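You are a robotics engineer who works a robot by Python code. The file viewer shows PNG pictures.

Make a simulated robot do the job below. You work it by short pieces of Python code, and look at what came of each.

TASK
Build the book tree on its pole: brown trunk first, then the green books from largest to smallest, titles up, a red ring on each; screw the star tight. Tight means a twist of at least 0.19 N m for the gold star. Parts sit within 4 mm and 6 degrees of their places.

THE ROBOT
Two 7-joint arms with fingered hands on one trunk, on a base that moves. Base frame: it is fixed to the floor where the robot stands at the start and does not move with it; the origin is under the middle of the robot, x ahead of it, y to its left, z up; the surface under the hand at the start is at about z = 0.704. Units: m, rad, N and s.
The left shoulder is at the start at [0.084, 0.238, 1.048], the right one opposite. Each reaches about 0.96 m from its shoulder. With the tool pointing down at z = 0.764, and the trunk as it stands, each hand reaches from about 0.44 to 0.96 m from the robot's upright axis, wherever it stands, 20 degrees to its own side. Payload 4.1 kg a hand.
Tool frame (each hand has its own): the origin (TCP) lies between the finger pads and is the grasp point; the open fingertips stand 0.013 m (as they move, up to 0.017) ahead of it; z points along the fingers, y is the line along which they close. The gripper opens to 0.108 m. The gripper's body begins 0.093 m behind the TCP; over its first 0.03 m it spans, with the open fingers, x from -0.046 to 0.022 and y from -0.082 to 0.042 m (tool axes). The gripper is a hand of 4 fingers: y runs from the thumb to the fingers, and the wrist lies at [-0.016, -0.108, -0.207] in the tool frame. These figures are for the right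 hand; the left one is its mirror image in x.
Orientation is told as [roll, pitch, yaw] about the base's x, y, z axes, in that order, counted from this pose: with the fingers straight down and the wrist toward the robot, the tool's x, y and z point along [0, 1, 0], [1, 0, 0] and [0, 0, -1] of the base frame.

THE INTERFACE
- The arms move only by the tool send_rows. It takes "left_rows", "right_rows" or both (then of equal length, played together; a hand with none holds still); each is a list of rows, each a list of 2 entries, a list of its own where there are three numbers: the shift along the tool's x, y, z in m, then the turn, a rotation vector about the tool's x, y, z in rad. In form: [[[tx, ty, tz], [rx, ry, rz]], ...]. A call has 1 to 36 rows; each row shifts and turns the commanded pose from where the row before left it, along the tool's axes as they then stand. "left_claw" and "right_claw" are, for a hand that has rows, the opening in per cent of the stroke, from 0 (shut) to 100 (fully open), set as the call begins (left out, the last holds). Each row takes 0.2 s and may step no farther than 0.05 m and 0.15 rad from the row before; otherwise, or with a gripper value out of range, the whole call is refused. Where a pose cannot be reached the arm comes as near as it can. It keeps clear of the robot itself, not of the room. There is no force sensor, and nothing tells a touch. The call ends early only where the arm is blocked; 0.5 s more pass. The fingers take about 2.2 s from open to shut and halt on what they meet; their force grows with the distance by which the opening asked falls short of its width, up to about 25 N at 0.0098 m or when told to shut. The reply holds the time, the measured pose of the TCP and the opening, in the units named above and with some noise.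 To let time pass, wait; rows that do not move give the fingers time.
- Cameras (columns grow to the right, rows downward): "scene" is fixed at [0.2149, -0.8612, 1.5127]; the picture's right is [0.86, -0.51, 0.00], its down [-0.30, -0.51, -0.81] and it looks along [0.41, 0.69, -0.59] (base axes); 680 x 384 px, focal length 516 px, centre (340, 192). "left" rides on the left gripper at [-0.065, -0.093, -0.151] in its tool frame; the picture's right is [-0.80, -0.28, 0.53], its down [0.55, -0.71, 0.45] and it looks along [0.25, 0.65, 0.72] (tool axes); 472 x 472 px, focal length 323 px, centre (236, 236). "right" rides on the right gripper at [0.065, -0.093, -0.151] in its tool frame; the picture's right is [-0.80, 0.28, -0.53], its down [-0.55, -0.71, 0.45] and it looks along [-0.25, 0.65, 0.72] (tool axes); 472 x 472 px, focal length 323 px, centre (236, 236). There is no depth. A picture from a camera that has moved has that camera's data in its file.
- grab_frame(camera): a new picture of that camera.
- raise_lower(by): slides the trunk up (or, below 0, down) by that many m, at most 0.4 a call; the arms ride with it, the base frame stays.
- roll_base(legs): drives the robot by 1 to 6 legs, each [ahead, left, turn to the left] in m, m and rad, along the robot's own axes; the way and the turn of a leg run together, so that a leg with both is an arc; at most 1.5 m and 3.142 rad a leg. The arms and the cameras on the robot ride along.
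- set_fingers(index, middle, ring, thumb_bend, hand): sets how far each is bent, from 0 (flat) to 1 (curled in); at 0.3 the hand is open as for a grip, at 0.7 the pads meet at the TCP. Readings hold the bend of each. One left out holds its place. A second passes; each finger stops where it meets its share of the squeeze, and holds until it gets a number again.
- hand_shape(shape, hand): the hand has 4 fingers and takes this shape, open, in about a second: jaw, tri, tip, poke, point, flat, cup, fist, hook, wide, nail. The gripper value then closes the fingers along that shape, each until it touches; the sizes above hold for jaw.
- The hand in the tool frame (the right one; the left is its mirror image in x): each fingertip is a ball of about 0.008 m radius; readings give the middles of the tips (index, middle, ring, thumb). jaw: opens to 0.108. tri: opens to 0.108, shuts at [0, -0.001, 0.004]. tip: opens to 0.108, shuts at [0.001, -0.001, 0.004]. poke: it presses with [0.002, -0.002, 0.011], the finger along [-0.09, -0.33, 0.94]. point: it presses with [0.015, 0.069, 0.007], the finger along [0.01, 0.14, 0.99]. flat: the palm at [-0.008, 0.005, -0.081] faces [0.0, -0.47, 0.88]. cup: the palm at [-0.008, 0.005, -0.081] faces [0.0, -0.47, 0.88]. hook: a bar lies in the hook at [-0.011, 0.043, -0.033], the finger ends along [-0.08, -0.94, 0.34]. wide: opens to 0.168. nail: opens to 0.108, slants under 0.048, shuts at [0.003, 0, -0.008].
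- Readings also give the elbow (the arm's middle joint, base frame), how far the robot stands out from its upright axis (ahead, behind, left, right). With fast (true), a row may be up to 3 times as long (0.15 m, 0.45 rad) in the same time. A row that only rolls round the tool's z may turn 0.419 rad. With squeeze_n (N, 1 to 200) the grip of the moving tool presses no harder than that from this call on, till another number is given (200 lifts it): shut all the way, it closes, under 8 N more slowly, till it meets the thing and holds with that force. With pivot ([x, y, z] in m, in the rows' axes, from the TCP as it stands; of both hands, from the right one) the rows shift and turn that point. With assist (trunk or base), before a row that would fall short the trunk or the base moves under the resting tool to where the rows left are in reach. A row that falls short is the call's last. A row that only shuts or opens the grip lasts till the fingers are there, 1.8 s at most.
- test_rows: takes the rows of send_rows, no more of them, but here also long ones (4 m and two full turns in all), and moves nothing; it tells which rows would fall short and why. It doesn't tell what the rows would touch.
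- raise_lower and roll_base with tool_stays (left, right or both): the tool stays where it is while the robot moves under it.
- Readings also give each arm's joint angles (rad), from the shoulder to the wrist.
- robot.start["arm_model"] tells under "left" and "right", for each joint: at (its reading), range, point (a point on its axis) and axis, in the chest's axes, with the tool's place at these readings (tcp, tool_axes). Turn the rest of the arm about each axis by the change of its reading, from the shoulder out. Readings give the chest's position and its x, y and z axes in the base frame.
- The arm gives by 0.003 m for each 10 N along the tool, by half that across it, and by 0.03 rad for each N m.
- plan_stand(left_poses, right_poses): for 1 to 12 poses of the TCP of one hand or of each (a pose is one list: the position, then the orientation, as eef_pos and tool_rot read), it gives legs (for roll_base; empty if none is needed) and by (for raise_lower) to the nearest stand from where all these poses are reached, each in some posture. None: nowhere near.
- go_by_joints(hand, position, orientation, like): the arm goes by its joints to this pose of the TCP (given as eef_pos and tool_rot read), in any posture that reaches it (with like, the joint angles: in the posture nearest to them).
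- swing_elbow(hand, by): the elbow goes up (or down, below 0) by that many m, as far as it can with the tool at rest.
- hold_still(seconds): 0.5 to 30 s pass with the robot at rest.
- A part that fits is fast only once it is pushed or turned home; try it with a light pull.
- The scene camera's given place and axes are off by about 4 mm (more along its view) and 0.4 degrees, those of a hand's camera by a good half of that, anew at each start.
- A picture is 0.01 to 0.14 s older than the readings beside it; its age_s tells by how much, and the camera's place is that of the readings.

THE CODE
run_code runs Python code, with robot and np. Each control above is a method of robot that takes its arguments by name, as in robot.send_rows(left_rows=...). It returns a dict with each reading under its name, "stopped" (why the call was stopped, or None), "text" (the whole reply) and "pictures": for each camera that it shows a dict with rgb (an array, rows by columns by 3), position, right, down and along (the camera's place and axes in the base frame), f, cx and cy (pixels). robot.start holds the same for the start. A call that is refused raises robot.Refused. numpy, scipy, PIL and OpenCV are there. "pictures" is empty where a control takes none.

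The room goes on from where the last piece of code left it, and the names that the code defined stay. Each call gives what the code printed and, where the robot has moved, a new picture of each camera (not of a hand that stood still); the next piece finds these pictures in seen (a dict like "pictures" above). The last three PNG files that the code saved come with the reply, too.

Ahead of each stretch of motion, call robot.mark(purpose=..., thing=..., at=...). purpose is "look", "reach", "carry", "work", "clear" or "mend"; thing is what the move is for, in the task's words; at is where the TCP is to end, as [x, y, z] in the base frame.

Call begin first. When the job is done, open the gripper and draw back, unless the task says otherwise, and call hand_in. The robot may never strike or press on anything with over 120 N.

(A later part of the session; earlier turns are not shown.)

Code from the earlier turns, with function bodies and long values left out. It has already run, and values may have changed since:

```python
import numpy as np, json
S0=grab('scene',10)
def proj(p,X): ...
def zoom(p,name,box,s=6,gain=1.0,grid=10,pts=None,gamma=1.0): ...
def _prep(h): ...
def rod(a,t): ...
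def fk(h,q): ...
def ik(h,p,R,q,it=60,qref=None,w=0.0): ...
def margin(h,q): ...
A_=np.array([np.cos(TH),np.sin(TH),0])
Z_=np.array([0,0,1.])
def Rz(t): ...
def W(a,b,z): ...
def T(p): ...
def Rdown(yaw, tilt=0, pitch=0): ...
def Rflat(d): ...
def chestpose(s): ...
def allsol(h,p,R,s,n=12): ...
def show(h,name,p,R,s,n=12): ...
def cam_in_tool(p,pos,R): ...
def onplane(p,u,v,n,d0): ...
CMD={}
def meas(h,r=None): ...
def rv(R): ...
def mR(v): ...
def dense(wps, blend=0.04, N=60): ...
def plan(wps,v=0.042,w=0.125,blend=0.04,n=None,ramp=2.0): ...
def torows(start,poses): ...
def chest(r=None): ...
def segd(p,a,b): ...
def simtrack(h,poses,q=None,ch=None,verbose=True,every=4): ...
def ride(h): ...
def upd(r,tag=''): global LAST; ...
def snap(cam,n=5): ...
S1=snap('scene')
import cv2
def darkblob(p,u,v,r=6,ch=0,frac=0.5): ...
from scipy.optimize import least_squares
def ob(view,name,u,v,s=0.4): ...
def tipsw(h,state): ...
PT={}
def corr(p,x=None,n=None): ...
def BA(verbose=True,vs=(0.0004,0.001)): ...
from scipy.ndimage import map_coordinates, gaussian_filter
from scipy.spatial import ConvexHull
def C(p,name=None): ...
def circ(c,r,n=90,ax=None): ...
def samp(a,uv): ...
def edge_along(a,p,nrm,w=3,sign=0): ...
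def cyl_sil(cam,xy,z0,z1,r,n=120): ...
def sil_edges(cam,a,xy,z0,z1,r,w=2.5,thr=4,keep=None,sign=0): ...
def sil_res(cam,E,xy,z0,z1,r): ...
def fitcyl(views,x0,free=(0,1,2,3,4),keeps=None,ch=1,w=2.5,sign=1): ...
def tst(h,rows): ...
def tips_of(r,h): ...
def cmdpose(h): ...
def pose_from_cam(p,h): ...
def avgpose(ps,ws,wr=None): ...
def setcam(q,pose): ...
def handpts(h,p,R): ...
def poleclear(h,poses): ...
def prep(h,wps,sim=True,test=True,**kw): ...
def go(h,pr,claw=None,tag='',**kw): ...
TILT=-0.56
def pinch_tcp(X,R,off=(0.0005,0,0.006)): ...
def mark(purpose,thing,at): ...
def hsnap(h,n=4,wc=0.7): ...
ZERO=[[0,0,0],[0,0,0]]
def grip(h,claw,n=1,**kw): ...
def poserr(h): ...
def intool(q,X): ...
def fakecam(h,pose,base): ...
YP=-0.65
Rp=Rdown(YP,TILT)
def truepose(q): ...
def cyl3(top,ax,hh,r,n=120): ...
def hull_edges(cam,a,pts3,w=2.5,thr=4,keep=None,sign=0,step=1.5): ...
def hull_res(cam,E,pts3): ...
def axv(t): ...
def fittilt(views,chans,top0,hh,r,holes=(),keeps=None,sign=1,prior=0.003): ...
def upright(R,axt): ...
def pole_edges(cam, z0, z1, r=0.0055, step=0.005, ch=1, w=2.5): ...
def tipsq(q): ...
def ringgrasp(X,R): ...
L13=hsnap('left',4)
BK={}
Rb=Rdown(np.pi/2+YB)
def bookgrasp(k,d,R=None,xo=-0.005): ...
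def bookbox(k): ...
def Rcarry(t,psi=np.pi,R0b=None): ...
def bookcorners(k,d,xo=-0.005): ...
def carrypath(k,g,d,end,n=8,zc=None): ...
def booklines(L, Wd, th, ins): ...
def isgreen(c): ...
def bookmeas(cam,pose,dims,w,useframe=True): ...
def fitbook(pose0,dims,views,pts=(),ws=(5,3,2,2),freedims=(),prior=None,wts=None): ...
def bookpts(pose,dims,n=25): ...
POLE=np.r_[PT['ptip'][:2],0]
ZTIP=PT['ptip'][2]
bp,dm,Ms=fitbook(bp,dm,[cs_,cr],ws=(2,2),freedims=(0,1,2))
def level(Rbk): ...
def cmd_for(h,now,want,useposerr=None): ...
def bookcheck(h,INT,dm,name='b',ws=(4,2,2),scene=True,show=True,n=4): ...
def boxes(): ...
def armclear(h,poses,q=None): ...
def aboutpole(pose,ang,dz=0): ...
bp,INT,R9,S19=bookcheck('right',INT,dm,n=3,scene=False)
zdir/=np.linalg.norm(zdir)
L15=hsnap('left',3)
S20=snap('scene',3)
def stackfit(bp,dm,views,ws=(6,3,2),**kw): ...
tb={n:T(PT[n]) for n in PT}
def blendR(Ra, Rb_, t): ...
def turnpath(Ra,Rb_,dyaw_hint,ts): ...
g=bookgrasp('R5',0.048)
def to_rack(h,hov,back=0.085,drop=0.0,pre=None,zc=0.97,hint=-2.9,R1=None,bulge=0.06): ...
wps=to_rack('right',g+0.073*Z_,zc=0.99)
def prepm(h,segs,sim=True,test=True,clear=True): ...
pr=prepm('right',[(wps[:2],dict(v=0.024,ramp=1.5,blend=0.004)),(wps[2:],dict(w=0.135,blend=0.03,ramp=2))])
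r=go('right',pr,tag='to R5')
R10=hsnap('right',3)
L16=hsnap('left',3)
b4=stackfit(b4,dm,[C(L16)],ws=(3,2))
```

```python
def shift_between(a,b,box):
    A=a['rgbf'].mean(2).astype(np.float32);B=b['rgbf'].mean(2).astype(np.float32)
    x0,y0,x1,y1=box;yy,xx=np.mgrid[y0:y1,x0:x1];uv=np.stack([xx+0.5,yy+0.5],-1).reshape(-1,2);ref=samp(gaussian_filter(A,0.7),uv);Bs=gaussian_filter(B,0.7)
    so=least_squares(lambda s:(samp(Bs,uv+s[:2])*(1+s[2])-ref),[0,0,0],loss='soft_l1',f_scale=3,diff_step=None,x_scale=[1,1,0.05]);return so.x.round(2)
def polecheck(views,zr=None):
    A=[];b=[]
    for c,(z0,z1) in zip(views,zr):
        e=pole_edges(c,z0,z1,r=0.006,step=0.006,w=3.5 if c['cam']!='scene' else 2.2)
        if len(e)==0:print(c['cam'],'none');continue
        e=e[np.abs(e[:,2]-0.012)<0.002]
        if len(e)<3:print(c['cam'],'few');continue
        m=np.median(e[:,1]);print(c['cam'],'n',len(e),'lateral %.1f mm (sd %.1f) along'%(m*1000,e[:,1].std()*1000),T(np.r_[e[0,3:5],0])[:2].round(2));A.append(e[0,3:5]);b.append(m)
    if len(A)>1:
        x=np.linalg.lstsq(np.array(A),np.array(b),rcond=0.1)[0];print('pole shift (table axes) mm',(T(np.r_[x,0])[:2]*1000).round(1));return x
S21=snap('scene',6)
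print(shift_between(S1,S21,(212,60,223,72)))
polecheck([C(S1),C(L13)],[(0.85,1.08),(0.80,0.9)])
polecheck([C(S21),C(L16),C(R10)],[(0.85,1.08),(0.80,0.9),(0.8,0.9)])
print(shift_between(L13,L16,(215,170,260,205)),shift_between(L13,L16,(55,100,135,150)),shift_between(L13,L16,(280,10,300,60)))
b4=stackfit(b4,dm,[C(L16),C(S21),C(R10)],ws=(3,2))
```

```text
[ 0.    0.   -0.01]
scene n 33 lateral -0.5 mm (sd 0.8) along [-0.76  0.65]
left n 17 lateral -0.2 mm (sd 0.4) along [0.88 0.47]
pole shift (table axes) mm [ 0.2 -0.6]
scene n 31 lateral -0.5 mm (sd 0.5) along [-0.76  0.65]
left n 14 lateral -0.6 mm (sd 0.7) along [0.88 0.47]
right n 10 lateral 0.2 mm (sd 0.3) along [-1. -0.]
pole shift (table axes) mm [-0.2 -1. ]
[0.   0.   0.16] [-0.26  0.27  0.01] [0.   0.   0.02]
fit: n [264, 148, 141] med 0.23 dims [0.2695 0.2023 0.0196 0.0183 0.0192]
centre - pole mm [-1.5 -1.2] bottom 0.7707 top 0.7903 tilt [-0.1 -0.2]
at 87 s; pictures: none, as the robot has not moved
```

```python
def findring(q,X0,keep=None,w=5,free=(0,1)):
    # outline fit of a ring that lies on the table
    c=C(q);a=q['rgbf'];red=a[...,0]/(a[...,1]+8.0)*40;x=np.array(X0[:2],float)
    for w_ in(w,2.5,2):
        E=hull_edges(c,red,cyl3(np.r_[x,0.7182],Z_,0.0158,0.0217),w=w_,thr=4,sign=-1,keep=keep)
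        if len(E)<8:print('ring not found');return None
        ok=[]
        uvc=proj(c,np.r_[x,0.71])
        for e in E:
            n=(e-uvc)/np.linalg.norm(e-uvc);col=np.array([samp(a[...,j],(e+2.5*n)[None])[0] for j in range(3)]);ok.append(col[2]<0.8*col[1])
        E=E[np.array(ok)]
        if len(E)<8:print('ring hidden');return None
        so=least_squares(lambda y:hull_res(c,E,cyl3(np.r_[y,0.7182],Z_,0.0158,0.0217)),x,loss='cauchy',f_scale=max(.5,w_/4),x_scale=0.001,jac='3-point');x=so.x
    print('ring at',x,'moved mm',((x-X0[:2])*1000).round(1),'n',len(E),'med %.2f'%np.median(np.abs(so.fun)));return np.r_[x,0.7182]
X=findring(L16,PT['r3'])
X=(X+PT['r3'])/2
g3=ringgrasp(X,Rp)
mark('reach','red ring',g3)
r=go('left',prep('left',[(g3,Rp)],v=0.022,ramp=2,sim=False),tag='at ring3')
L17=hsnap('left',3);print(tipsq(L17));findring(L17,X)
zoom(L17,'a.png',(136,200,372,436),4,1.8,gamma=0.7,grid=20,pts=proj(C(L17),np.vstack([circ(X,0.0218,30),tipsq(L17)])))
```

```text
ring at [0.3148 0.2992] moved mm [0.2 0.2] n 50 med 0.05
every row is in reach
t 88.4 err [ 0.9 -1.5  1.6] [-1.  2. -4.] gap 0.0749 q [-0.14, 0.956, 0.052, 1.862, 1.714, -1.286, -0.377] elb [0.05 0.29 0.92] chest z 1.1449 ["left joints allow a turn about the tool's z of: [2.793, -2.967]"]
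left cam-cmd [1.6 0.2 1. ] [-2.4  2.6 -1.1] eef-cmd [ 0.9 -1.5  1.6] [-1.5  2.4 -4.1]
[[0.3579 0.2866 0.7152]
 [0.3197 0.3345 0.7569]
 [0.3207 0.3532 0.7556]
 [0.2728 0.3109 0.714 ]]
ring at [0.3156 0.2999] moved mm [0.9 0.7] n 109 med 0.10
at 88 s; pictures: scene, left, a.png
```

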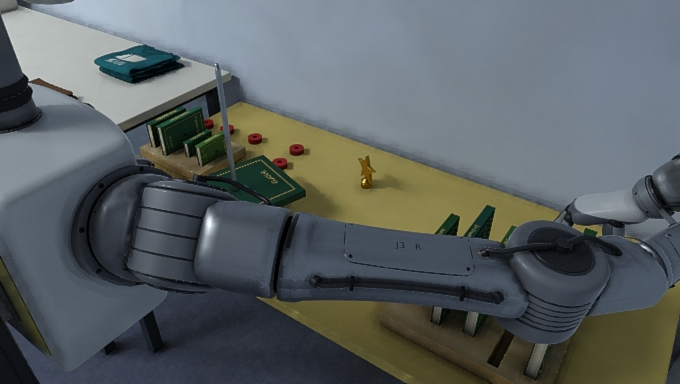

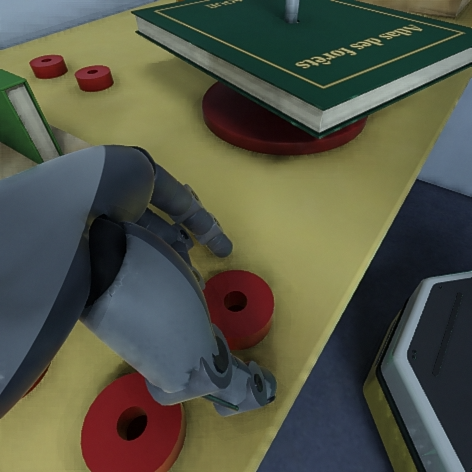

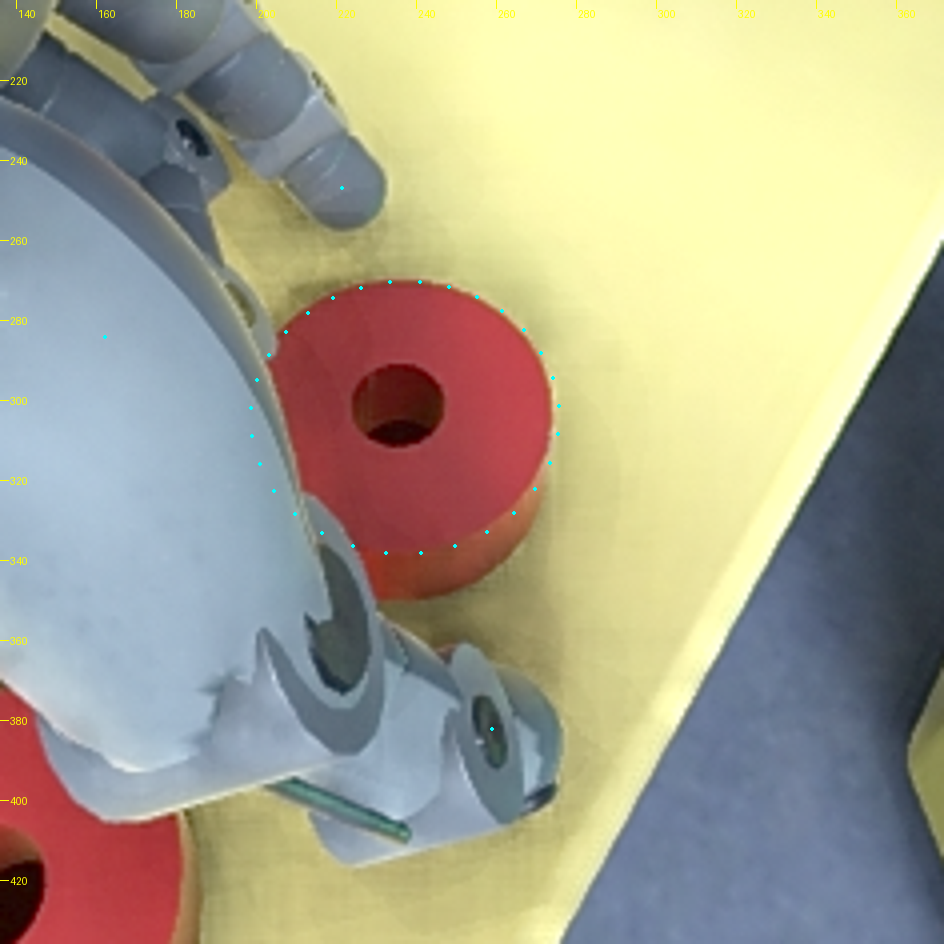

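```python
def gripshift(h,d,claw=0,**kw):
    p,R=CMD[h];ps=[(p+d,R),(p+d,R)];return go(h,(ps,torows(CMD[h],ps)),claw=claw,tag='grip',**kw)
r=gripshift('left',-0.0012*Z_,squeeze_n=10);print(r['left_fingertips'])
L18=hsnap('left',3);print(tipsq(L18));X2=findring(L18,X)
zoom(L18,'a.png',(136,200,372,436),4,1.8,gamma=0.7,grid=20,pts=proj(C(L18),np.vstack([circ(X,0.0218,30),tipsq(L18)])))
```

```text
t 89.2 err [-0.6 -0.6  1.6] [-1.  6. -1.] gap 0.0631 q [-0.136, 0.958, 0.049, 1.861, 1.71, -1.286, -0.374] elb [0.06 0.29 0.92] chest z 1.1449 ["left joints allow a turn about the tool's z of: [2.793, -2.967]"]
[[0.0, 0.0348, 0.004], [0.0099, -0.0042, -0.0512], [0.0262, -0.0075, -0.0599], [0.0048, -0.0434, 0.0031]]
left cam-cmd [0.6 0.9 0.8] [ 0.2  8.1 -0.5] eef-cmd [-0.6 -0.6  1.6] [-0.6  6.3 -1.1]
[[0.3481 0.2895 0.714 ]
 [0.3189 0.335  0.7557]
 [0.3198 0.3537 0.7544]
 [0.273  0.3115 0.7127]]
ring at [0.3145 0.3   ] moved mm [-0.2  0.8] n 102 med 0.13
at 89 s; pictures: scene, left, a.png
```

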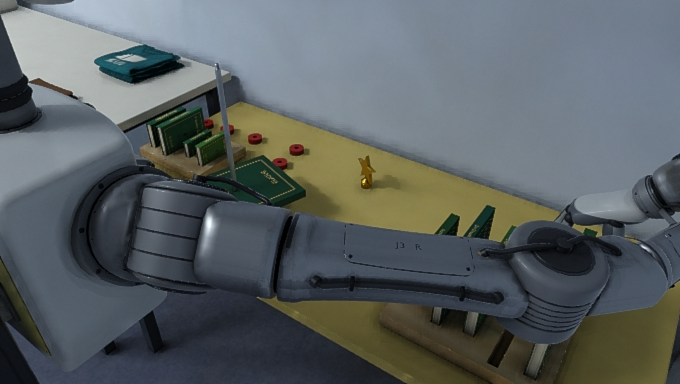

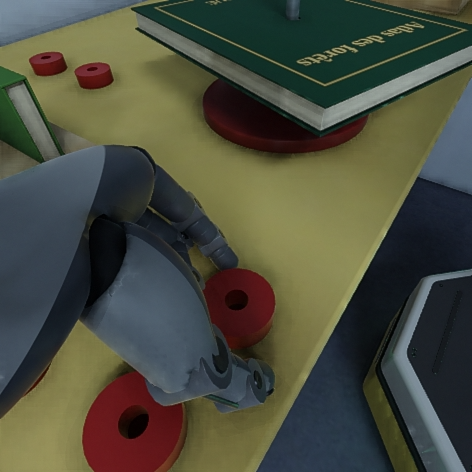

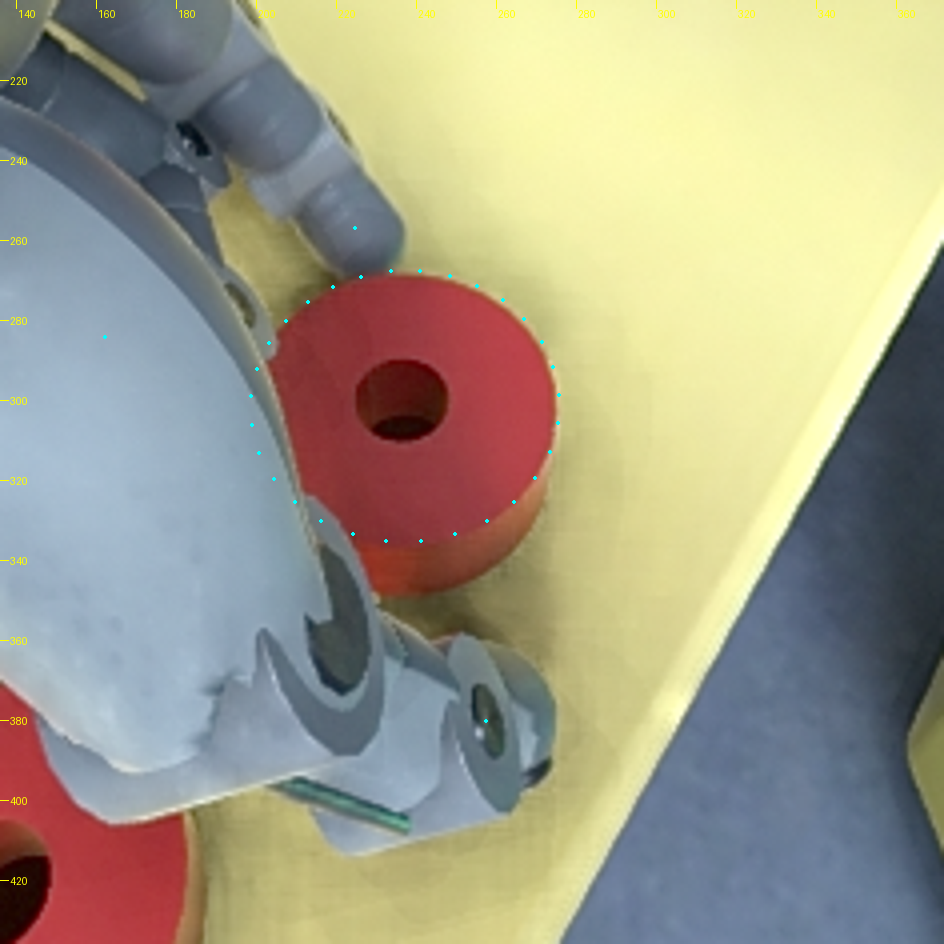

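```python
q=snap('left',2);setcam(q,L18['pose']);findring(q,X,w=15)
zoom(q,'a.png',(136,200,372,436),4,1.8,gamma=0.7,grid=20,pts=proj(C(q),circ(X,0.0218,30)))
print(tips_of(tst('left',[ZERO]),'left'))
```

```text
ring at [0.3073 0.3019] moved mm [-7.4  2.7] n 80 med 0.10
[[0.332 0.292 0.713]
 [0.318 0.334 0.756]
 [0.319 0.355 0.754]
 [0.278 0.31  0.713]]
at 90 s; pictures: scene, left, a.png
```

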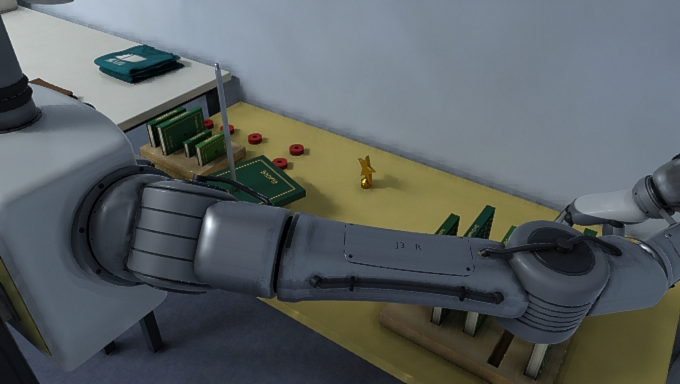

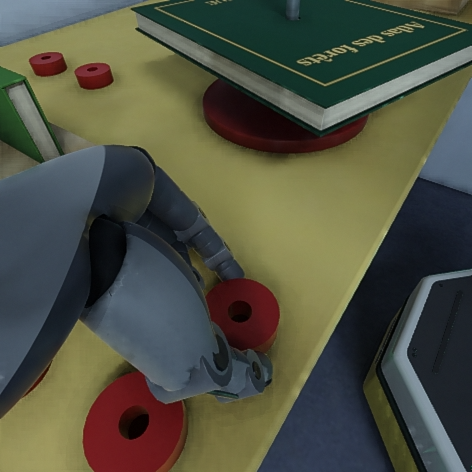

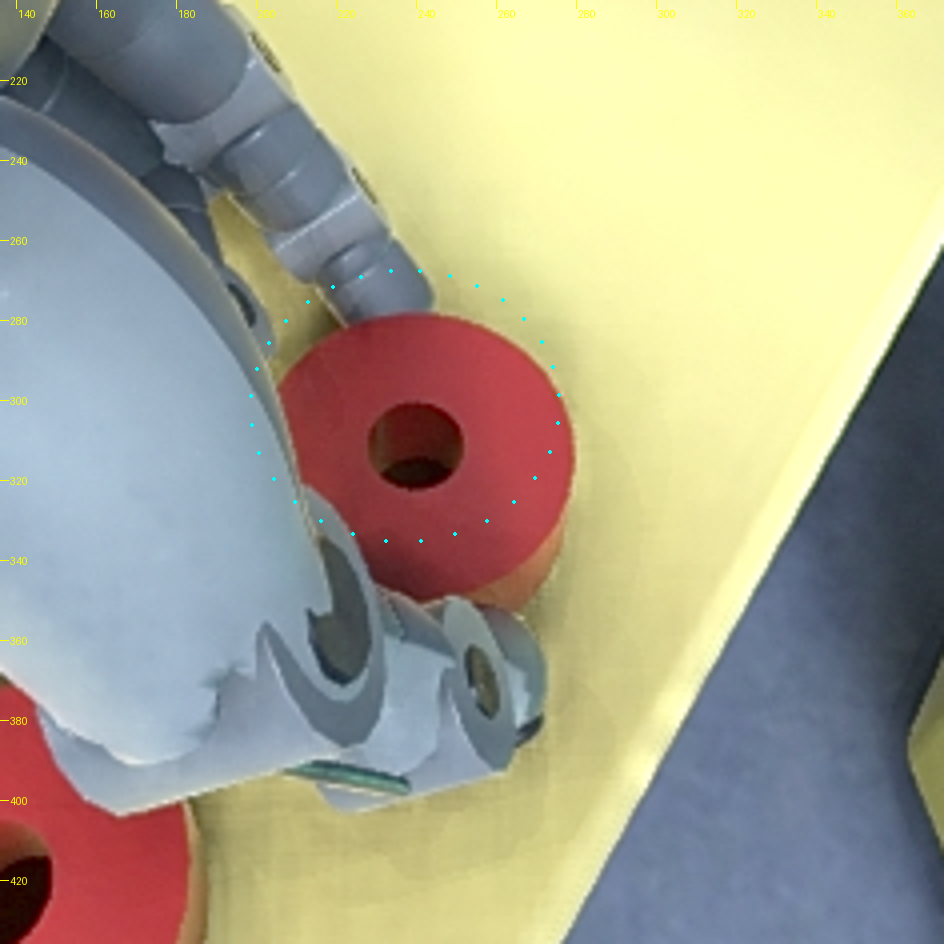

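```python
mark('carry','red ring',POLE+0.80*Z_)
p0=CMD['left'][0]
ps=[(p0+dz_*Z_,Rp) for dz_ in(0,0,0.003,0.01,0.025,0.05,0.075,0.09)]
r=go('left',(ps,torows(CMD['left'],ps)),tag='ring3 lift');print(r['left_fingertips'])
L19=hsnap('left',3)
zoom(L19,'a.png',(136,200,372,436),4,1.8,gamma=0.7,grid=20,pts=proj(C(L19),tipsq(L19)))
```

```text
t 93.1 err [-0.5  0.   1.3] [-1.  1. -1.] gap 0.0346 q [-0.161, 1.065, 0.182, 1.998, 1.819, -1.326, -0.23] elb [0.05 0.31 0.96] chest z 1.1448 ["left joints allow a turn about the tool's z of: [2.793, -2.967]"]
[[0.0003, 0.017, 0.004], [0.0096, -0.0039, -0.0606], [0.028, -0.0059, -0.0696], [0.003, -0.0365, 0.0028]]
left cam-cmd [-0.   0.9 -0.4] [-2.8  0.4 -2.4] eef-cmd [-0.5  0.   1.3] [-0.7  1.2 -1.1]
at 93 s; pictures: scene, left, a.png
```

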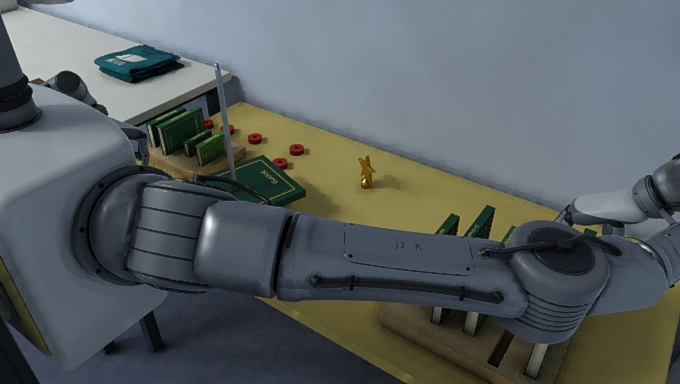

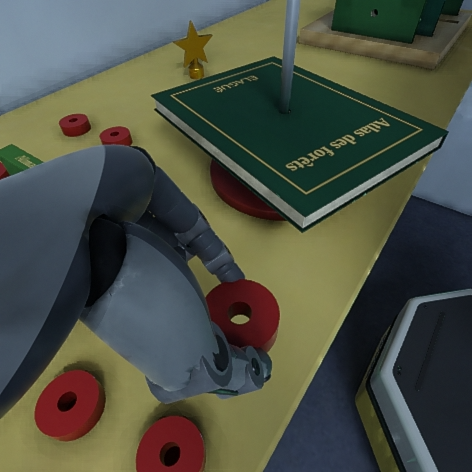

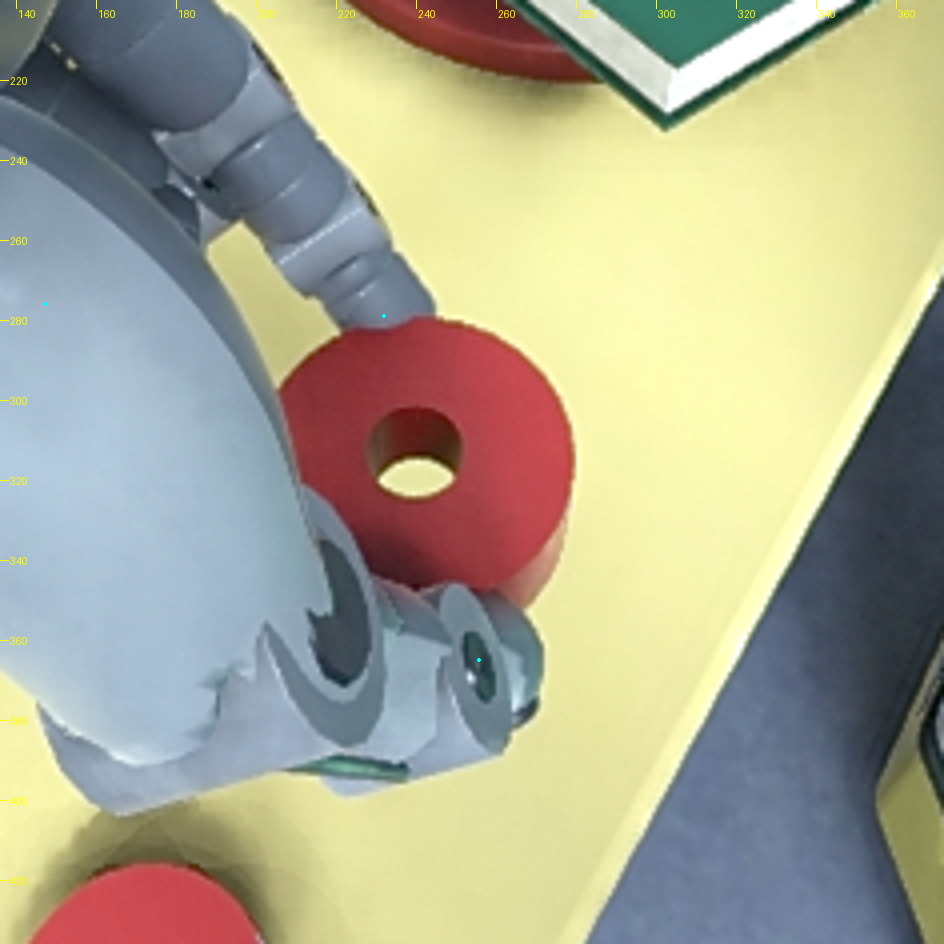

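```python
RR,RH,RHOLE=0.0217,0.0158,0.00665
def circ_ax(c,r,ax,n=48):
    e1=np.cross(ax,[0.31,0.52,0.1]);e1/=np.linalg.norm(e1);e2=np.cross(ax,e1);t=np.linspace(0,2*np.pi,n,endpoint=False)
    return np.array(c)+r*(np.outer(np.cos(t),e1)+np.outer(np.sin(t),e2))
def circ_edges(cam,a,c,r,ax,w,sign,thr,keep=None,n=48):
    uv=proj(cam,circ_ax(c,r,ax,n));uc=proj(cam,c);out=[]
    for i in range(n):
        tg=uv[(i+1)%n]-uv[i-1];nn=np.array([tg[1],-tg[0]]);nn/=np.linalg.norm(nn)
        if nn@(uv[i]-uc)<0:nn=-nn
        if keep and not keep(uv[i]):continue
        e,g=edge_along(a,uv[i],nn,w,sign)
        if e is not None and g>thr and np.all(np.isfinite(e)):out.append(e)
    return np.array(out).reshape(-1,2)
def isred(c): return c[0]>1.7*c[1]+3
def colat(a,p): return np.array([samp(a[...,j],np.array(p)[None])[0] for j in range(3)])
def fitring(views,top0,ax0,ws=(6,3,2),prior=0.003,depthprior=None):
    x=np.r_[top0,ax0[:2]/ax0[2]];x0=x.copy()
    for w in ws:
        M=[]
        for c in views:
            a=c['rgbf'];redn=a[...,0]/(a[...,1]+8.0)*40;top,ax=x[:3],axv(x[3:]);hand=c['cam']!='scene';w_=w if hand else min(w,2.2)
            E=hull_edges(c,redn,cyl3(top,ax,RH,RR),w=w_,thr=4,sign=-1,step=1.5 if hand else 0.8);uc=proj(c,top-RH/2*ax)
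            if hand:
                # keep what is not the hand's own outline
                E=np.array([e for e in E if not HMASK[int(e[1]),int(e[0])]]).reshape(-1,2)
            else:
                E=np.array([e for e in E if colat(a,e+2*(e-uc)/np.linalg.norm(e-uc)).mean()>95]).reshape(-1,2)
            M.append((c,'hull',E))
            if hand:
                E=circ_edges(c,a.sum(2),top,RHOLE,ax,min(w,4),0,3,keep=lambda p:not HMASK[int(p[1]),int(p[0])]);M.append((c,'top',E))
                ut=proj(c,circ_ax(top,RHOLE*0.8,ax));eq=ConvexHull(ut).equations
                E=circ_edges(c,a[...,1],top-RH*ax,RHOLE,ax,min(w,4),-1,6,keep=lambda p:(eq[:,:2]@p+eq[:,2]).max()<0,n=72);M.append((c,'bot',E))
        def f(y):
            top,ax=y[:3],axv(y[3:]);res=[]
            for c,kind,E in M:
                if len(E)==0:continue
                P3=cyl3(top,ax,RH,RR) if kind=='hull' else circ_ax(top-(RH*ax if kind=='bot' else 0),RHOLE,ax,90)
                res.append(hull_res(c,E,P3)*(1.5 if kind=='bot' else 1))
            return np.concatenate(res+[(y[:3]-x0[:3])/prior*0.4,(y[3:]-x0[3:])/0.15*0.4])
        so=least_squares(f,x,loss='cauchy',f_scale=max(0.5,w/4),x_scale=[.001]*3+[.02]*2,jac='3-point');x=so.x
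    print('ring fit n',[len(m[2]) for m in M],'med %.2f'%np.median(np.abs(so.fun)));return x[:3],axv(x[3:])
def handmask(q):
    # grey hand parts next to the ring, grown by 2 px
    m=np.zeros((472,472),np.uint8)
    cv2.fillPoly(m,[np.array([(150,230),(190,255),(207,295),(214,320),(226,330),(231,343),(250,343),(262,345),(272,358),(275,385),(230,410),(150,400)],np.int32)],1)
    cv2.fillPoly(m,[np.array([(205,240),(240,255),(250,275),(240,284),(218,287),(200,265)],np.int32)],1)
    return m>0
HMASK=handmask(L19)
def ringcheck(h,RI,scene=True,n=4,ws=(6,3,2),show=True):
    q=hsnap(h,n);hp=q['pose'];vs=[C(q)]
    if scene:s_=snap('scene',n);vs.append(C(s_))
    top,ax=fitring(vs,hp[0]+hp[1]@RI[0],hp[1]@RI[1],ws=ws);RI=(hp[1].T@(top-hp[0]),hp[1].T@ax);bot=top-RH*ax
    print('bottom hole - pole mm',((T(bot)-T(POLE))[:2]*1000).round(1),'z %.4f'%bot[2],'tilt',np.degrees(T(ax)[:2]).round(1),'in tool',RI[0],RI[1].round(3))
    pts=np.vstack([circ_ax(top,RR,ax,30),circ_ax(top,RHOLE,ax,14),circ_ax(bot,RHOLE,ax,14),circ_ax(bot,RR,ax,30)])
    if show:
        zoom(q,'a.png',(180,240,310,400),5,1.8,gamma=0.7,grid=20,pts=proj(vs[0],pts))
        if scene:
            u=proj(vs[1],top);x0=int(u[0]-30);y0=int(max(0,u[1]-25));zoom(s_,'b.png',(x0,y0,x0+60,y0+60),10,1.6,gamma=0.7,grid=20,pts=proj(vs[1],pts))
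    return (top,ax),RI,q
hp=L18['pose'];RI=(hp[1].T@(np.array([0.3073,0.3019,0.7182])-hp[0]),hp[1].T@Z_);print(RI)
rg,RI,_=ringcheck('left',RI,scene=False)
```

```text
(array([ 0.0004, -0.0078, -0.0009]), array([-0.5327, -0.007 , -0.8463]))
left cam-cmd [-0.   0.9 -0.4] [-2.8  0.4 -2.4] eef-cmd [-0.5  0.   1.3] [-0.7  1.2 -1.1]
ring fit n [69, 48, 18] med 0.17
bottom hole - pole mm [-111.5  239.1] z 0.7898 tilt [-0.9  1.8] in tool [ 0.0012 -0.0074  0.001 ] [-0.52  -0.031 -0.854]
at 93 s; pictures: a.png
```

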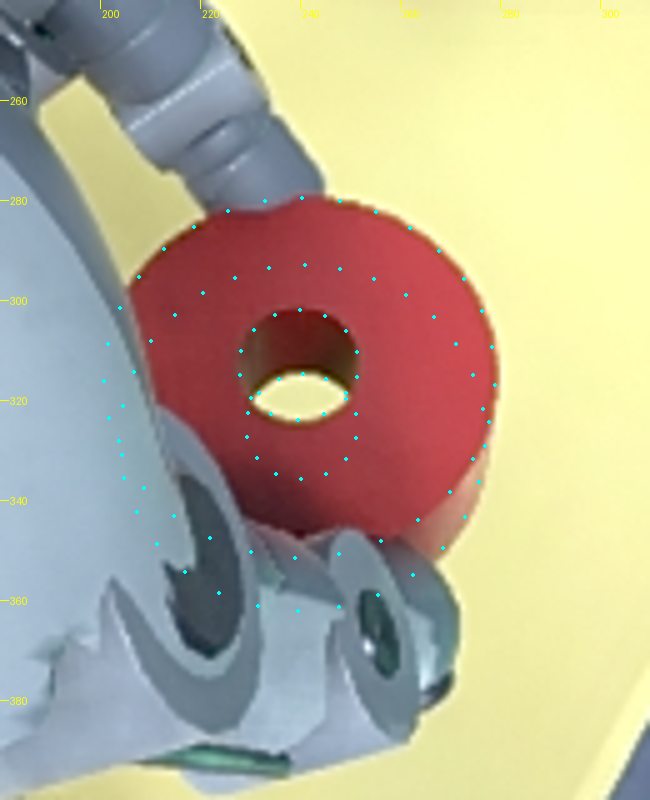

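```python
def ring_over(h,RI,Rn,gap=0.006):
    R=upright(Rn,RI[1]);return POLE+(ZTIP+gap+RH)*Z_-R@RI[0],R
def carry_ring(h,RI,Rn,first=None,bias=np.zeros(3)):
    tg=ring_over(h,RI,Rn);tg=(tg[0]-bias,tg[1]);p0,R0c=CMD[h];d=(p0-tg[0])*[1,1,0];u=d/np.linalg.norm(d)
    wps=(first or [])+[(tg[0]+0.13*u-0.005*Z_,tg[1]),(tg[0]+0.04*u+0.022*Z_,tg[1]),(tg[0]+0.008*Z_,tg[1]),tg]
    return prepm(h,[(wps,dict(v=0.04,blend=0.024,ramp=3))])
r=go('left',carry_ring('left',RI,Rp,bias=np.array([0.0005,0.001,0.0005])),tag='ring over')
rg,RI,L20=ringcheck('left',RI)
polecheck([C(L20)],[(0.82,0.99)])
```

```text
n 15 q [ 0.98  1.17 -0.33  2.13  1.89 -1.34  0.72] arm-pole 0.24 margin 0.33 hand-pole (np.float64(0.025), 14, 6)
near: {}
every row is in reach
t 96.6 err [-1.5 -0.7  0.2] [ 1. -1. -1.] gap 0.0321 q [0.96, 1.148, -0.288, 2.152, 1.874, -1.368, 0.742] elb [0.32 0.28 1.11] chest z 1.141 ["left joints allow a turn about the tool's z of: [2.094, -2.967]"]
left cam-cmd [-0.4 -0.6 -0.6] [-2.5 -2.5 -0.9] eef-cmd [-1.5 -0.7  0.2] [ 0.7 -0.6 -1.3]
ring fit n [70, 48, 19, 50] med 0.32
bottom hole - pole mm [-2.1 -0.8] z 1.1129 tilt [0.6 0.7] in tool [ 0.001  -0.0078  0.0006] [-0.506 -0.028 -0.862]
left n 18 lateral 0.4 mm (sd 0.6) along [0.77 0.63]
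at 97 s; pictures: scene, left, a.png, b.png
```

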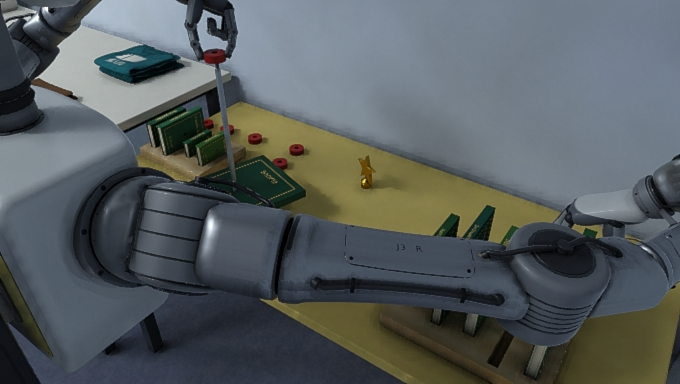

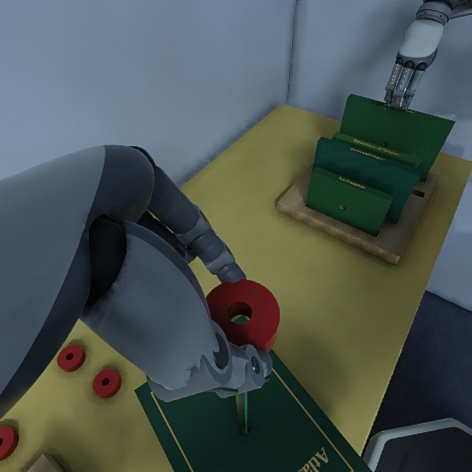

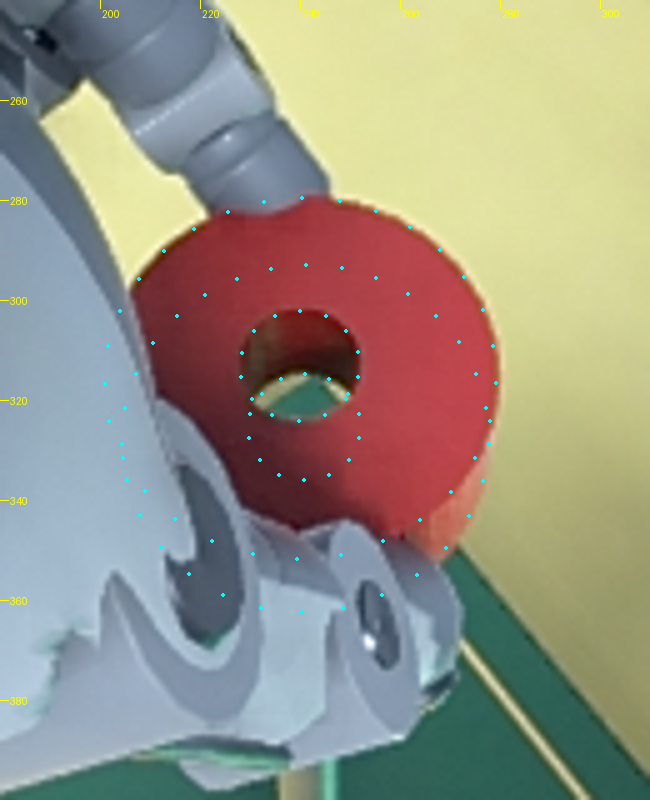

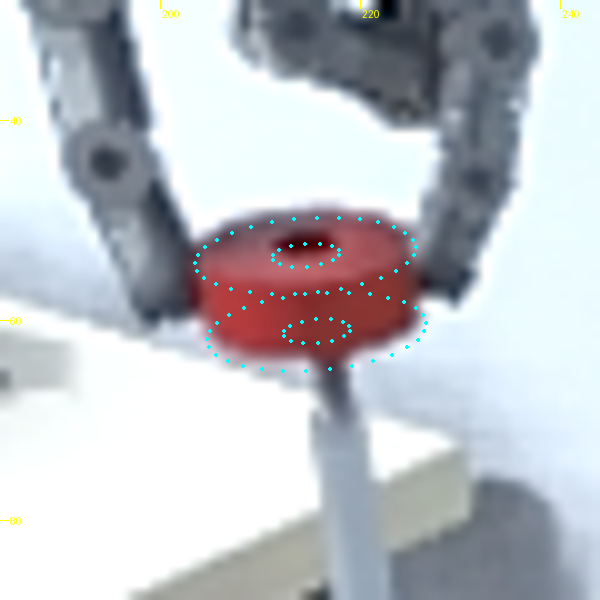

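```python
def fitring(views,top0,ax0,ws=(6,3,2),prior=0.003):
    x=np.r_[top0,ax0[:2]/ax0[2]];x0=x.copy()
    for w in ws:
        M=[];PP=[]
        for c in views:
            a=c['rgbf'];top,ax=x[:3],axv(x[3:]);hand=c['cam']!='scene';w_=w if hand else min(w,2.2);uc=proj(c,top-RH/2*ax)
            if hand:
                E=hull_edges(c,a[...,0]-a[...,1],cyl3(top,ax,RH,RR),w=w_,thr=4,sign=-1,step=1.5)
                E=np.array([e for e in E if not HMASK[int(e[1]),int(e[0])]]).reshape(-1,2)
            else:
                E=hull_edges(c,a[...,1],cyl3(top,ax,RH,RR),w=w_,thr=8,sign=1,step=0.8)
                E=np.array([e for e in E if colat(a,e+2*(e-uc)/np.linalg.norm(e-uc)).mean()>95]).reshape(-1,2)
                try: PP.append((c,np.array(darkblob(c,*proj(c,top),4)[0])))
                except Exception as ex: print('no hole')
            M.append((c,'hull',E))
            if hand:
                E=circ_edges(c,a.sum(2),top,RHOLE,ax,min(w,4),0,3,keep=lambda p:not HMASK[int(p[1]),int(p[0])]);M.append((c,'top',E))
                ut=proj(c,circ_ax(top,RHOLE*0.8,ax));eq=ConvexHull(ut).equations
                E=circ_edges(c,a[...,1],top-RH*ax,RHOLE,ax,min(w,4),-1,6,keep=lambda p:(eq[:,:2]@p+eq[:,2]).max()<0,n=72);M.append((c,'bot',E))
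        def f(y):
            top,ax=y[:3],axv(y[3:]);res=[]
            for c,kind,E in M:
                if len(E)==0:continue
                P3=cyl3(top,ax,RH,RR) if kind=='hull' else circ_ax(top-(RH*ax if kind=='bot' else 0),RHOLE,ax,90)
                rr=hull_res(c,E,P3)
                if kind!='bot' and len(E)>20: rr=rr-0.8*np.median(rr)   # a pure size bias counts little
                res.append(rr*(1.5 if kind=='bot' else 1))
            for c,uv in PP:res+=[proj(c,top)-uv]*8
            return np.concatenate(res+[(y[:3]-x0[:3])/prior*0.4,(y[3:]-x0[3:])/0.15*0.4])
        so=least_squares(f,x,loss='cauchy',f_scale=max(0.5,w/4),x_scale=[.001]*3+[.02]*2,jac='3-point');x=so.x
    print('ring fit n',[len(m[2]) for m in M],'med %.2f'%np.median(np.abs(so.fun)));return x[:3],axv(x[3:])
rg,RI,L20=ringcheck('left',RI)
```

```text
left cam-cmd [-0.4 -0.6 -0.6] [-2.5 -2.5 -0.9] eef-cmd [-1.5 -0.7  0.2] [ 0.7 -0.6 -1.3]
ring fit n [70, 48, 18, 57] med 0.14
bottom hole - pole mm [-2.8 -0. ] z 1.1150 tilt [0.6 0.2] in tool [ 0.0001 -0.0088 -0.0012] [-0.513 -0.024 -0.858]
at 97 s; pictures: a.png, b.png
```

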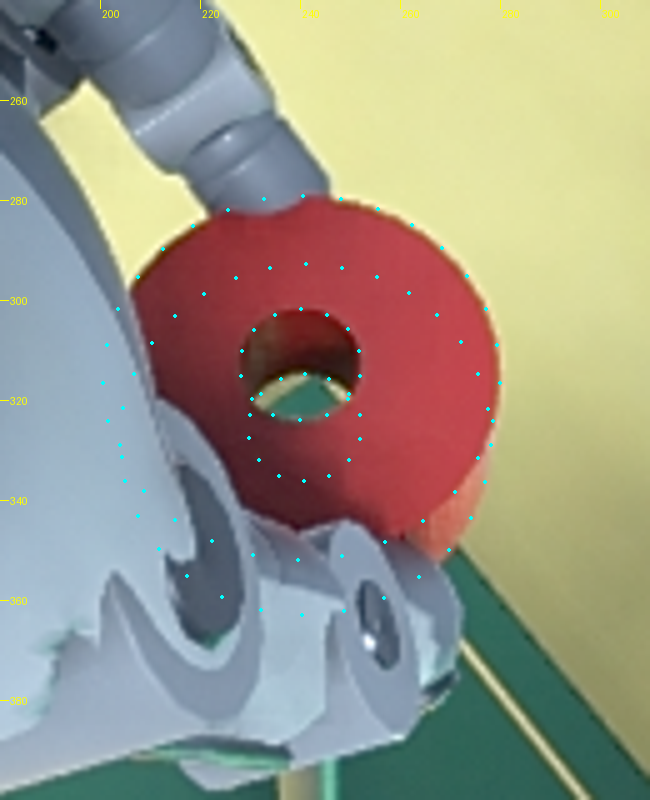

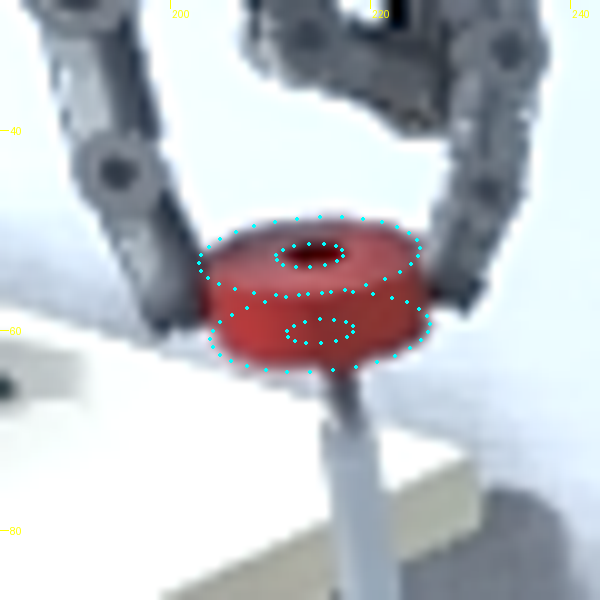

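```python
S22=snap('scene',4)
def pole_now(views,zr):
    x=polecheck(views,zr);return POLE+np.r_[x if x is not None and np.linalg.norm(x)<0.004 else [0,0],0]
def slide_down(h,corr_,zdrop,slow=0.034,v=0.028,R=None,ang=0.0):
    p,R0c=CMD[h];R=R0c if R is None else R;p1=p+corr_*[1,1,0]
    zs=[0.0015,0.005,0.010,0.016,0.023,0.032,0.044,0.06,0.08]
    zs=[z for z in zs if z<zdrop-0.012];rest=zdrop-zs[-1];n=max(2,int(np.ceil(rest/v+1.0)))
    pr_=np.minimum(1,(n-np.arange(n)-0.5)/2.5+0.05);zs+=list(zs[-1]+np.cumsum(pr_)/pr_.sum()*rest)
    ps=[(p1-z*Z_,R) for z in zs];return ps,torows(CMD[h],ps)
pn=pole_now([C(S22),C(L20)],[(0.86,1.08),(0.82,0.99)])
bot=rg[0]-RH*rg[1];ZS=0.7900
pr=slide_down('left',pn-bot,bot[2]-(ZS+0.002));print(len(pr[1]),np.array(pr[1])[:,0,2].round(3),tst('left',pr[1])['text'].split('\n')[0]);armclear('left',pr[0])
r=go('left',pr,tag='ring down')
rg,RI,L21=ringcheck('left',RI,scene=False,ws=(4,2))
```

```text
scene n 33 lateral -0.6 mm (sd 0.7) along [-0.76  0.65]
left n 19 lateral 0.4 mm (sd 0.6) along [0.77 0.63]
pole shift (table axes) mm [ 0.6 -0.2]
19 [0.    0.003 0.004 0.005 0.006 0.008 0.01  0.014 0.017 0.023 0.023 0.023 0.023 0.023 0.023 0.023 0.023 0.015 0.006] every row is in reach
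near: {}
t 100.9 err [ 0.  -0.2 -0.3] [-2. -1. -1.] gap 0.032 q [0.435, 0.942, -0.553, 2.094, 1.375, -1.042, 0.379] elb [0.23 0.27 0.94] chest z 1.1421 ["left joints allow a turn about the tool's z of: [3.316, -2.443]"]
left cam-cmd [ 1.1 -0.2 -1.4] [-3.1 -0.7 -0.4] eef-cmd [ 0.  -0.2 -0.3] [-2.5 -0.9 -1.3]
ring fit n [69, 37, 1] med 0.12
bottom hole - pole mm [-0.2 -0.9] z 0.7925 tilt [ 2.3 -2. ] in tool [-0.0019 -0.0093 -0.001 ] [-0.526  0.023 -0.85 ]
at 101 s; pictures: scene, left, a.png
```

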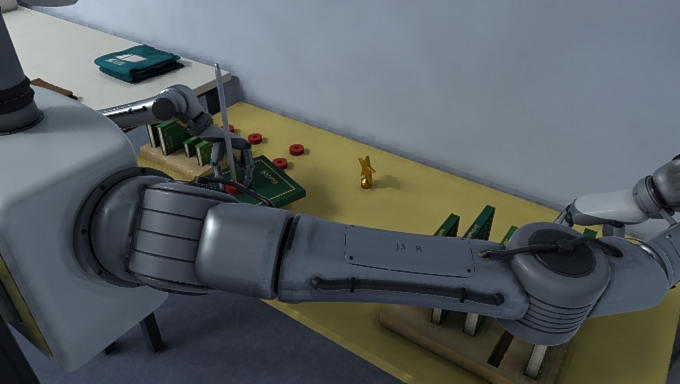

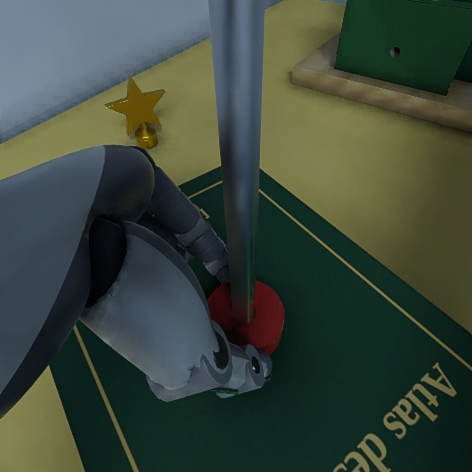

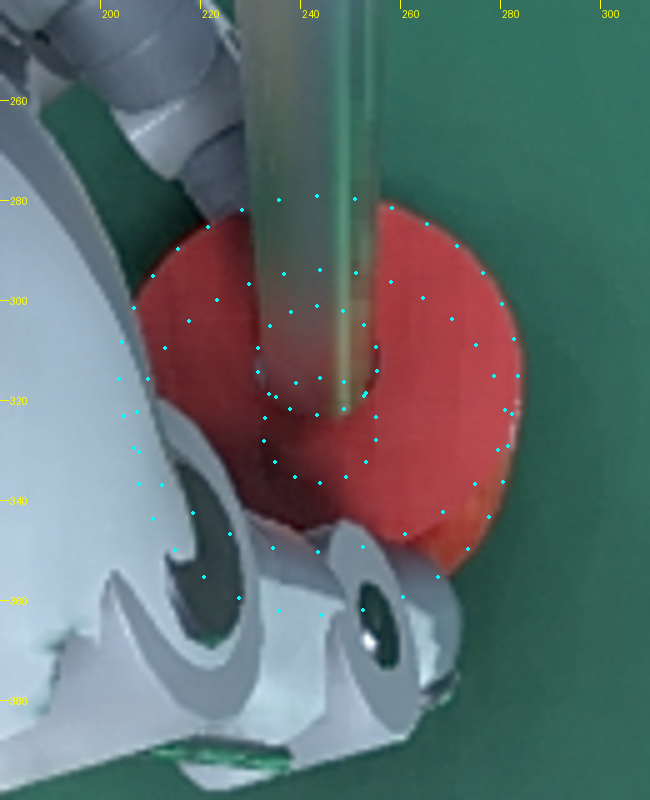

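```python
def Rring(yaw,tilt=TILT,nod=0.034):
    R=Rdown(yaw,tilt);return rod(np.cross(Z_,R[:,1]),nod)@R
def ring_release_to(h,X,Rn,hz=0.075,zc=None,claw=64,extra=None):
    mark('clear','red ring',CMD[h][0]-0.07*CMD[h][1][:,2])
    r=grip(h,claw)
    g_=ringgrasp(X,Rn);hov=g_+hz*Z_;p0,R=CMD[h];p1=p0-0.075*R[:,2]
    mid=hov+0.35*(p1-hov)*[1,1,0];mid[2]=zc or max(p1[2]-0.01,hov[2]+0.02)
    pr=prepm(h,[([(p1,R)]+(extra or [(mid,Rn)])+[(hov,Rn)],dict(v=0.038,blend=0.03,ramp=2.5))])
    mark('reach','red ring',g_)
    return go(h,pr,tag='hover ring')
Rr=Rring(YP)
r=ring_release_to('left',PT['r2'],Rr)
L22=hsnap('left',3);S23=snap('scene',3)
b4=stackfit(b4,dm,[C(L22),C(S23)],ws=(3,2))
zoom(L22,'a.png',(150,0,472,260),3.5,1.8,gamma=0.7,grid=20,pts=proj(C(L22),cyl3(POLE+0.8058*Z_,Z_,RH,RR,20)))
```

```text
t 102.6 err [ 0.5 -0.3 -0. ] [-2. -3. -0.] gap 0.0779 q [0.435, 0.942, -0.553, 2.096, 1.374, -1.042, 0.38] elb [0.23 0.27 0.94] chest z 1.1421 ["left joints allow a turn about the tool's z of: [3.316, -2.443]"]
n 13 q [-0.14  1.3   0.03  1.75  2.05 -1.24 -0.48] arm-pole 0.13 margin 0.42 hand-pole (np.float64(0.013), 0, 6)
near: {}
every row is in reach
t 106.1 err [-2.   1.8  1.2] [-1. -1.  2.] gap 0.0733 q [-0.143, 1.292, 0.038, 1.752, 2.051, -1.243, -0.48] elb [0.06 0.35 1.03] chest z 1.1426 ["left joints allow a turn about the tool's z of: [2.443, -3.316]"]
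left cam-cmd [ 0.3  1.9 -0.6] [-0.9  1.8  3.9] eef-cmd [-2.   1.8  1.2] [-1.2 -0.8  1.9]
fit: n [254, 157] med 0.23 dims [0.2695 0.2023 0.0196 0.0183 0.0192]
centre - pole mm [-0.9 -1.8] bottom 0.7703 top 0.7899 tilt [-0.2 -0.1]
at 106 s; pictures: scene, left, a.png
```

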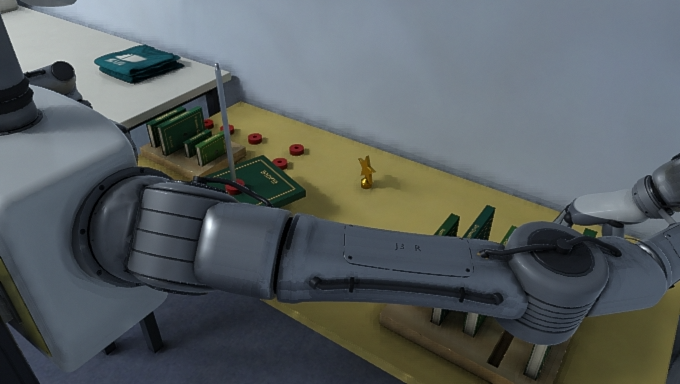

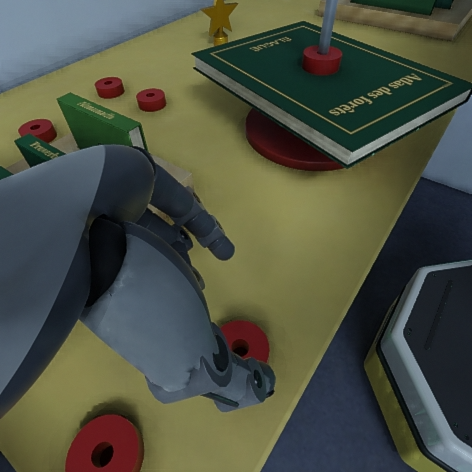

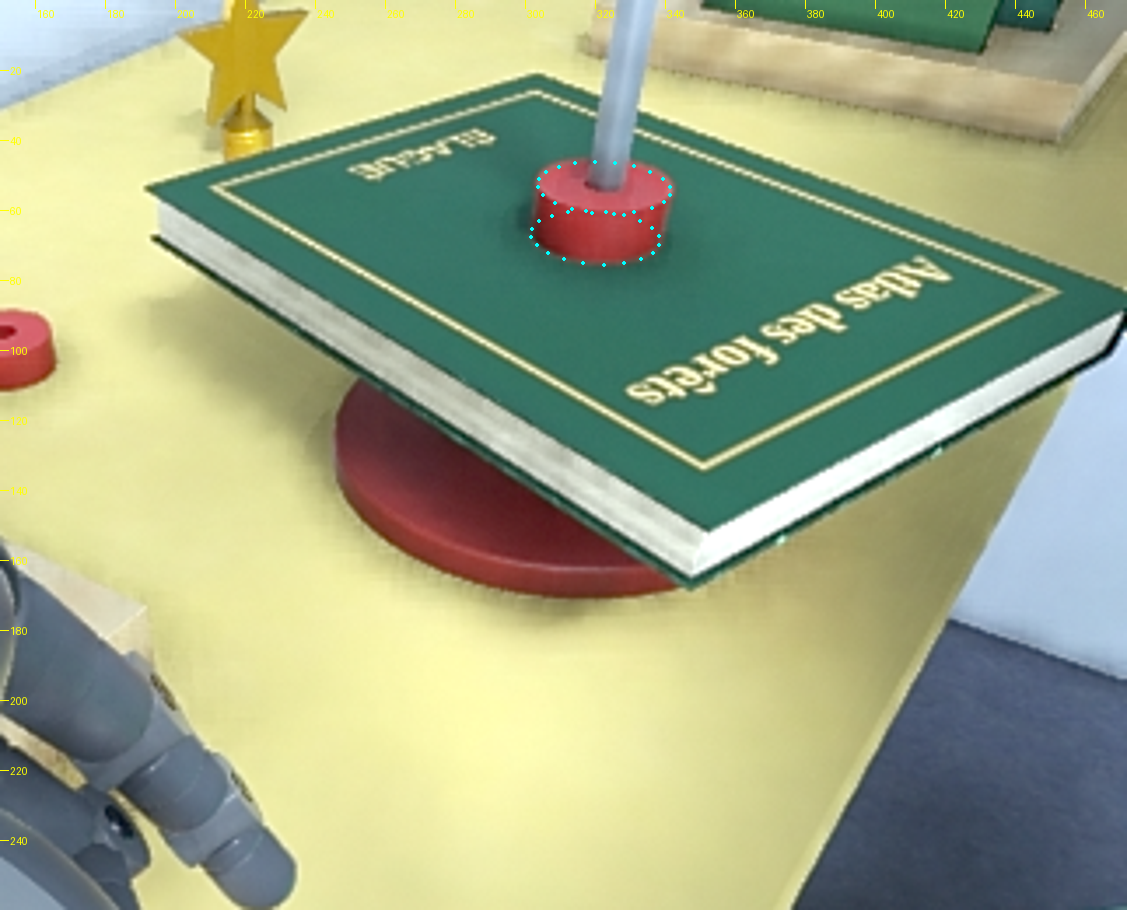

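```python
STACK=[('R4',b4,dm)];ZS=0.8058
def nomdims(k):
    L=BK[k]['L']-0.0015;Wd=0.75*L;return (L,Wd,BK[k]['th']+0.0005,(0.068*L,0.095*Wd))
def rackfit(k,h,q,extra=()):
    dm_=nomdims(k);b=BK[k];c=W(0.588 if k[0]=='R' else b['c'][0],b['c'][1],b['top']-dm_[1]/2)
    bp_,dm_,Ms=fitbook((c,Rb),dm_,[C(q)]+list(extra),ws=(6,3,2),freedims=(0,1,2,3,4),prior=[.004,.004,.004,.02,.02,.02])
    print('centre',T(bp_[0]),'was',T(c),'top z %.4f'%(bp_[0][2]+dm_[1]/2),'rot',np.degrees(rv(Rb.T@bp_[1])).round(1))
    zoom(q,'a.png',(0,100,472,472),2.4,2.2,gamma=0.7,grid=20,pts=proj(C(q),bookpts(bp_,dm_,14)));return bp_,dm_
R11=hsnap('right',3)
bp,dm=rackfit('R5','right',R11,[C(S0)])
```

```text
right cam-cmd [-0.5 -2.  -1.4] [ 0.8 -0.2  1.5] eef-cmd [-0.7 -0.8 -2.8] [ 1.3 -2.7  2.2]
fit: n [240, 199] med 0.19 dims [0.2398 0.1586 0.0216 0.0165 0.0169]
centre [ 0.5867 -0.8343  0.819 ] was [ 0.588  -0.8331  0.8011] top z 0.8983 rot [ 0.1 -0.  -0.2]
at 106 s; pictures: a.png
```

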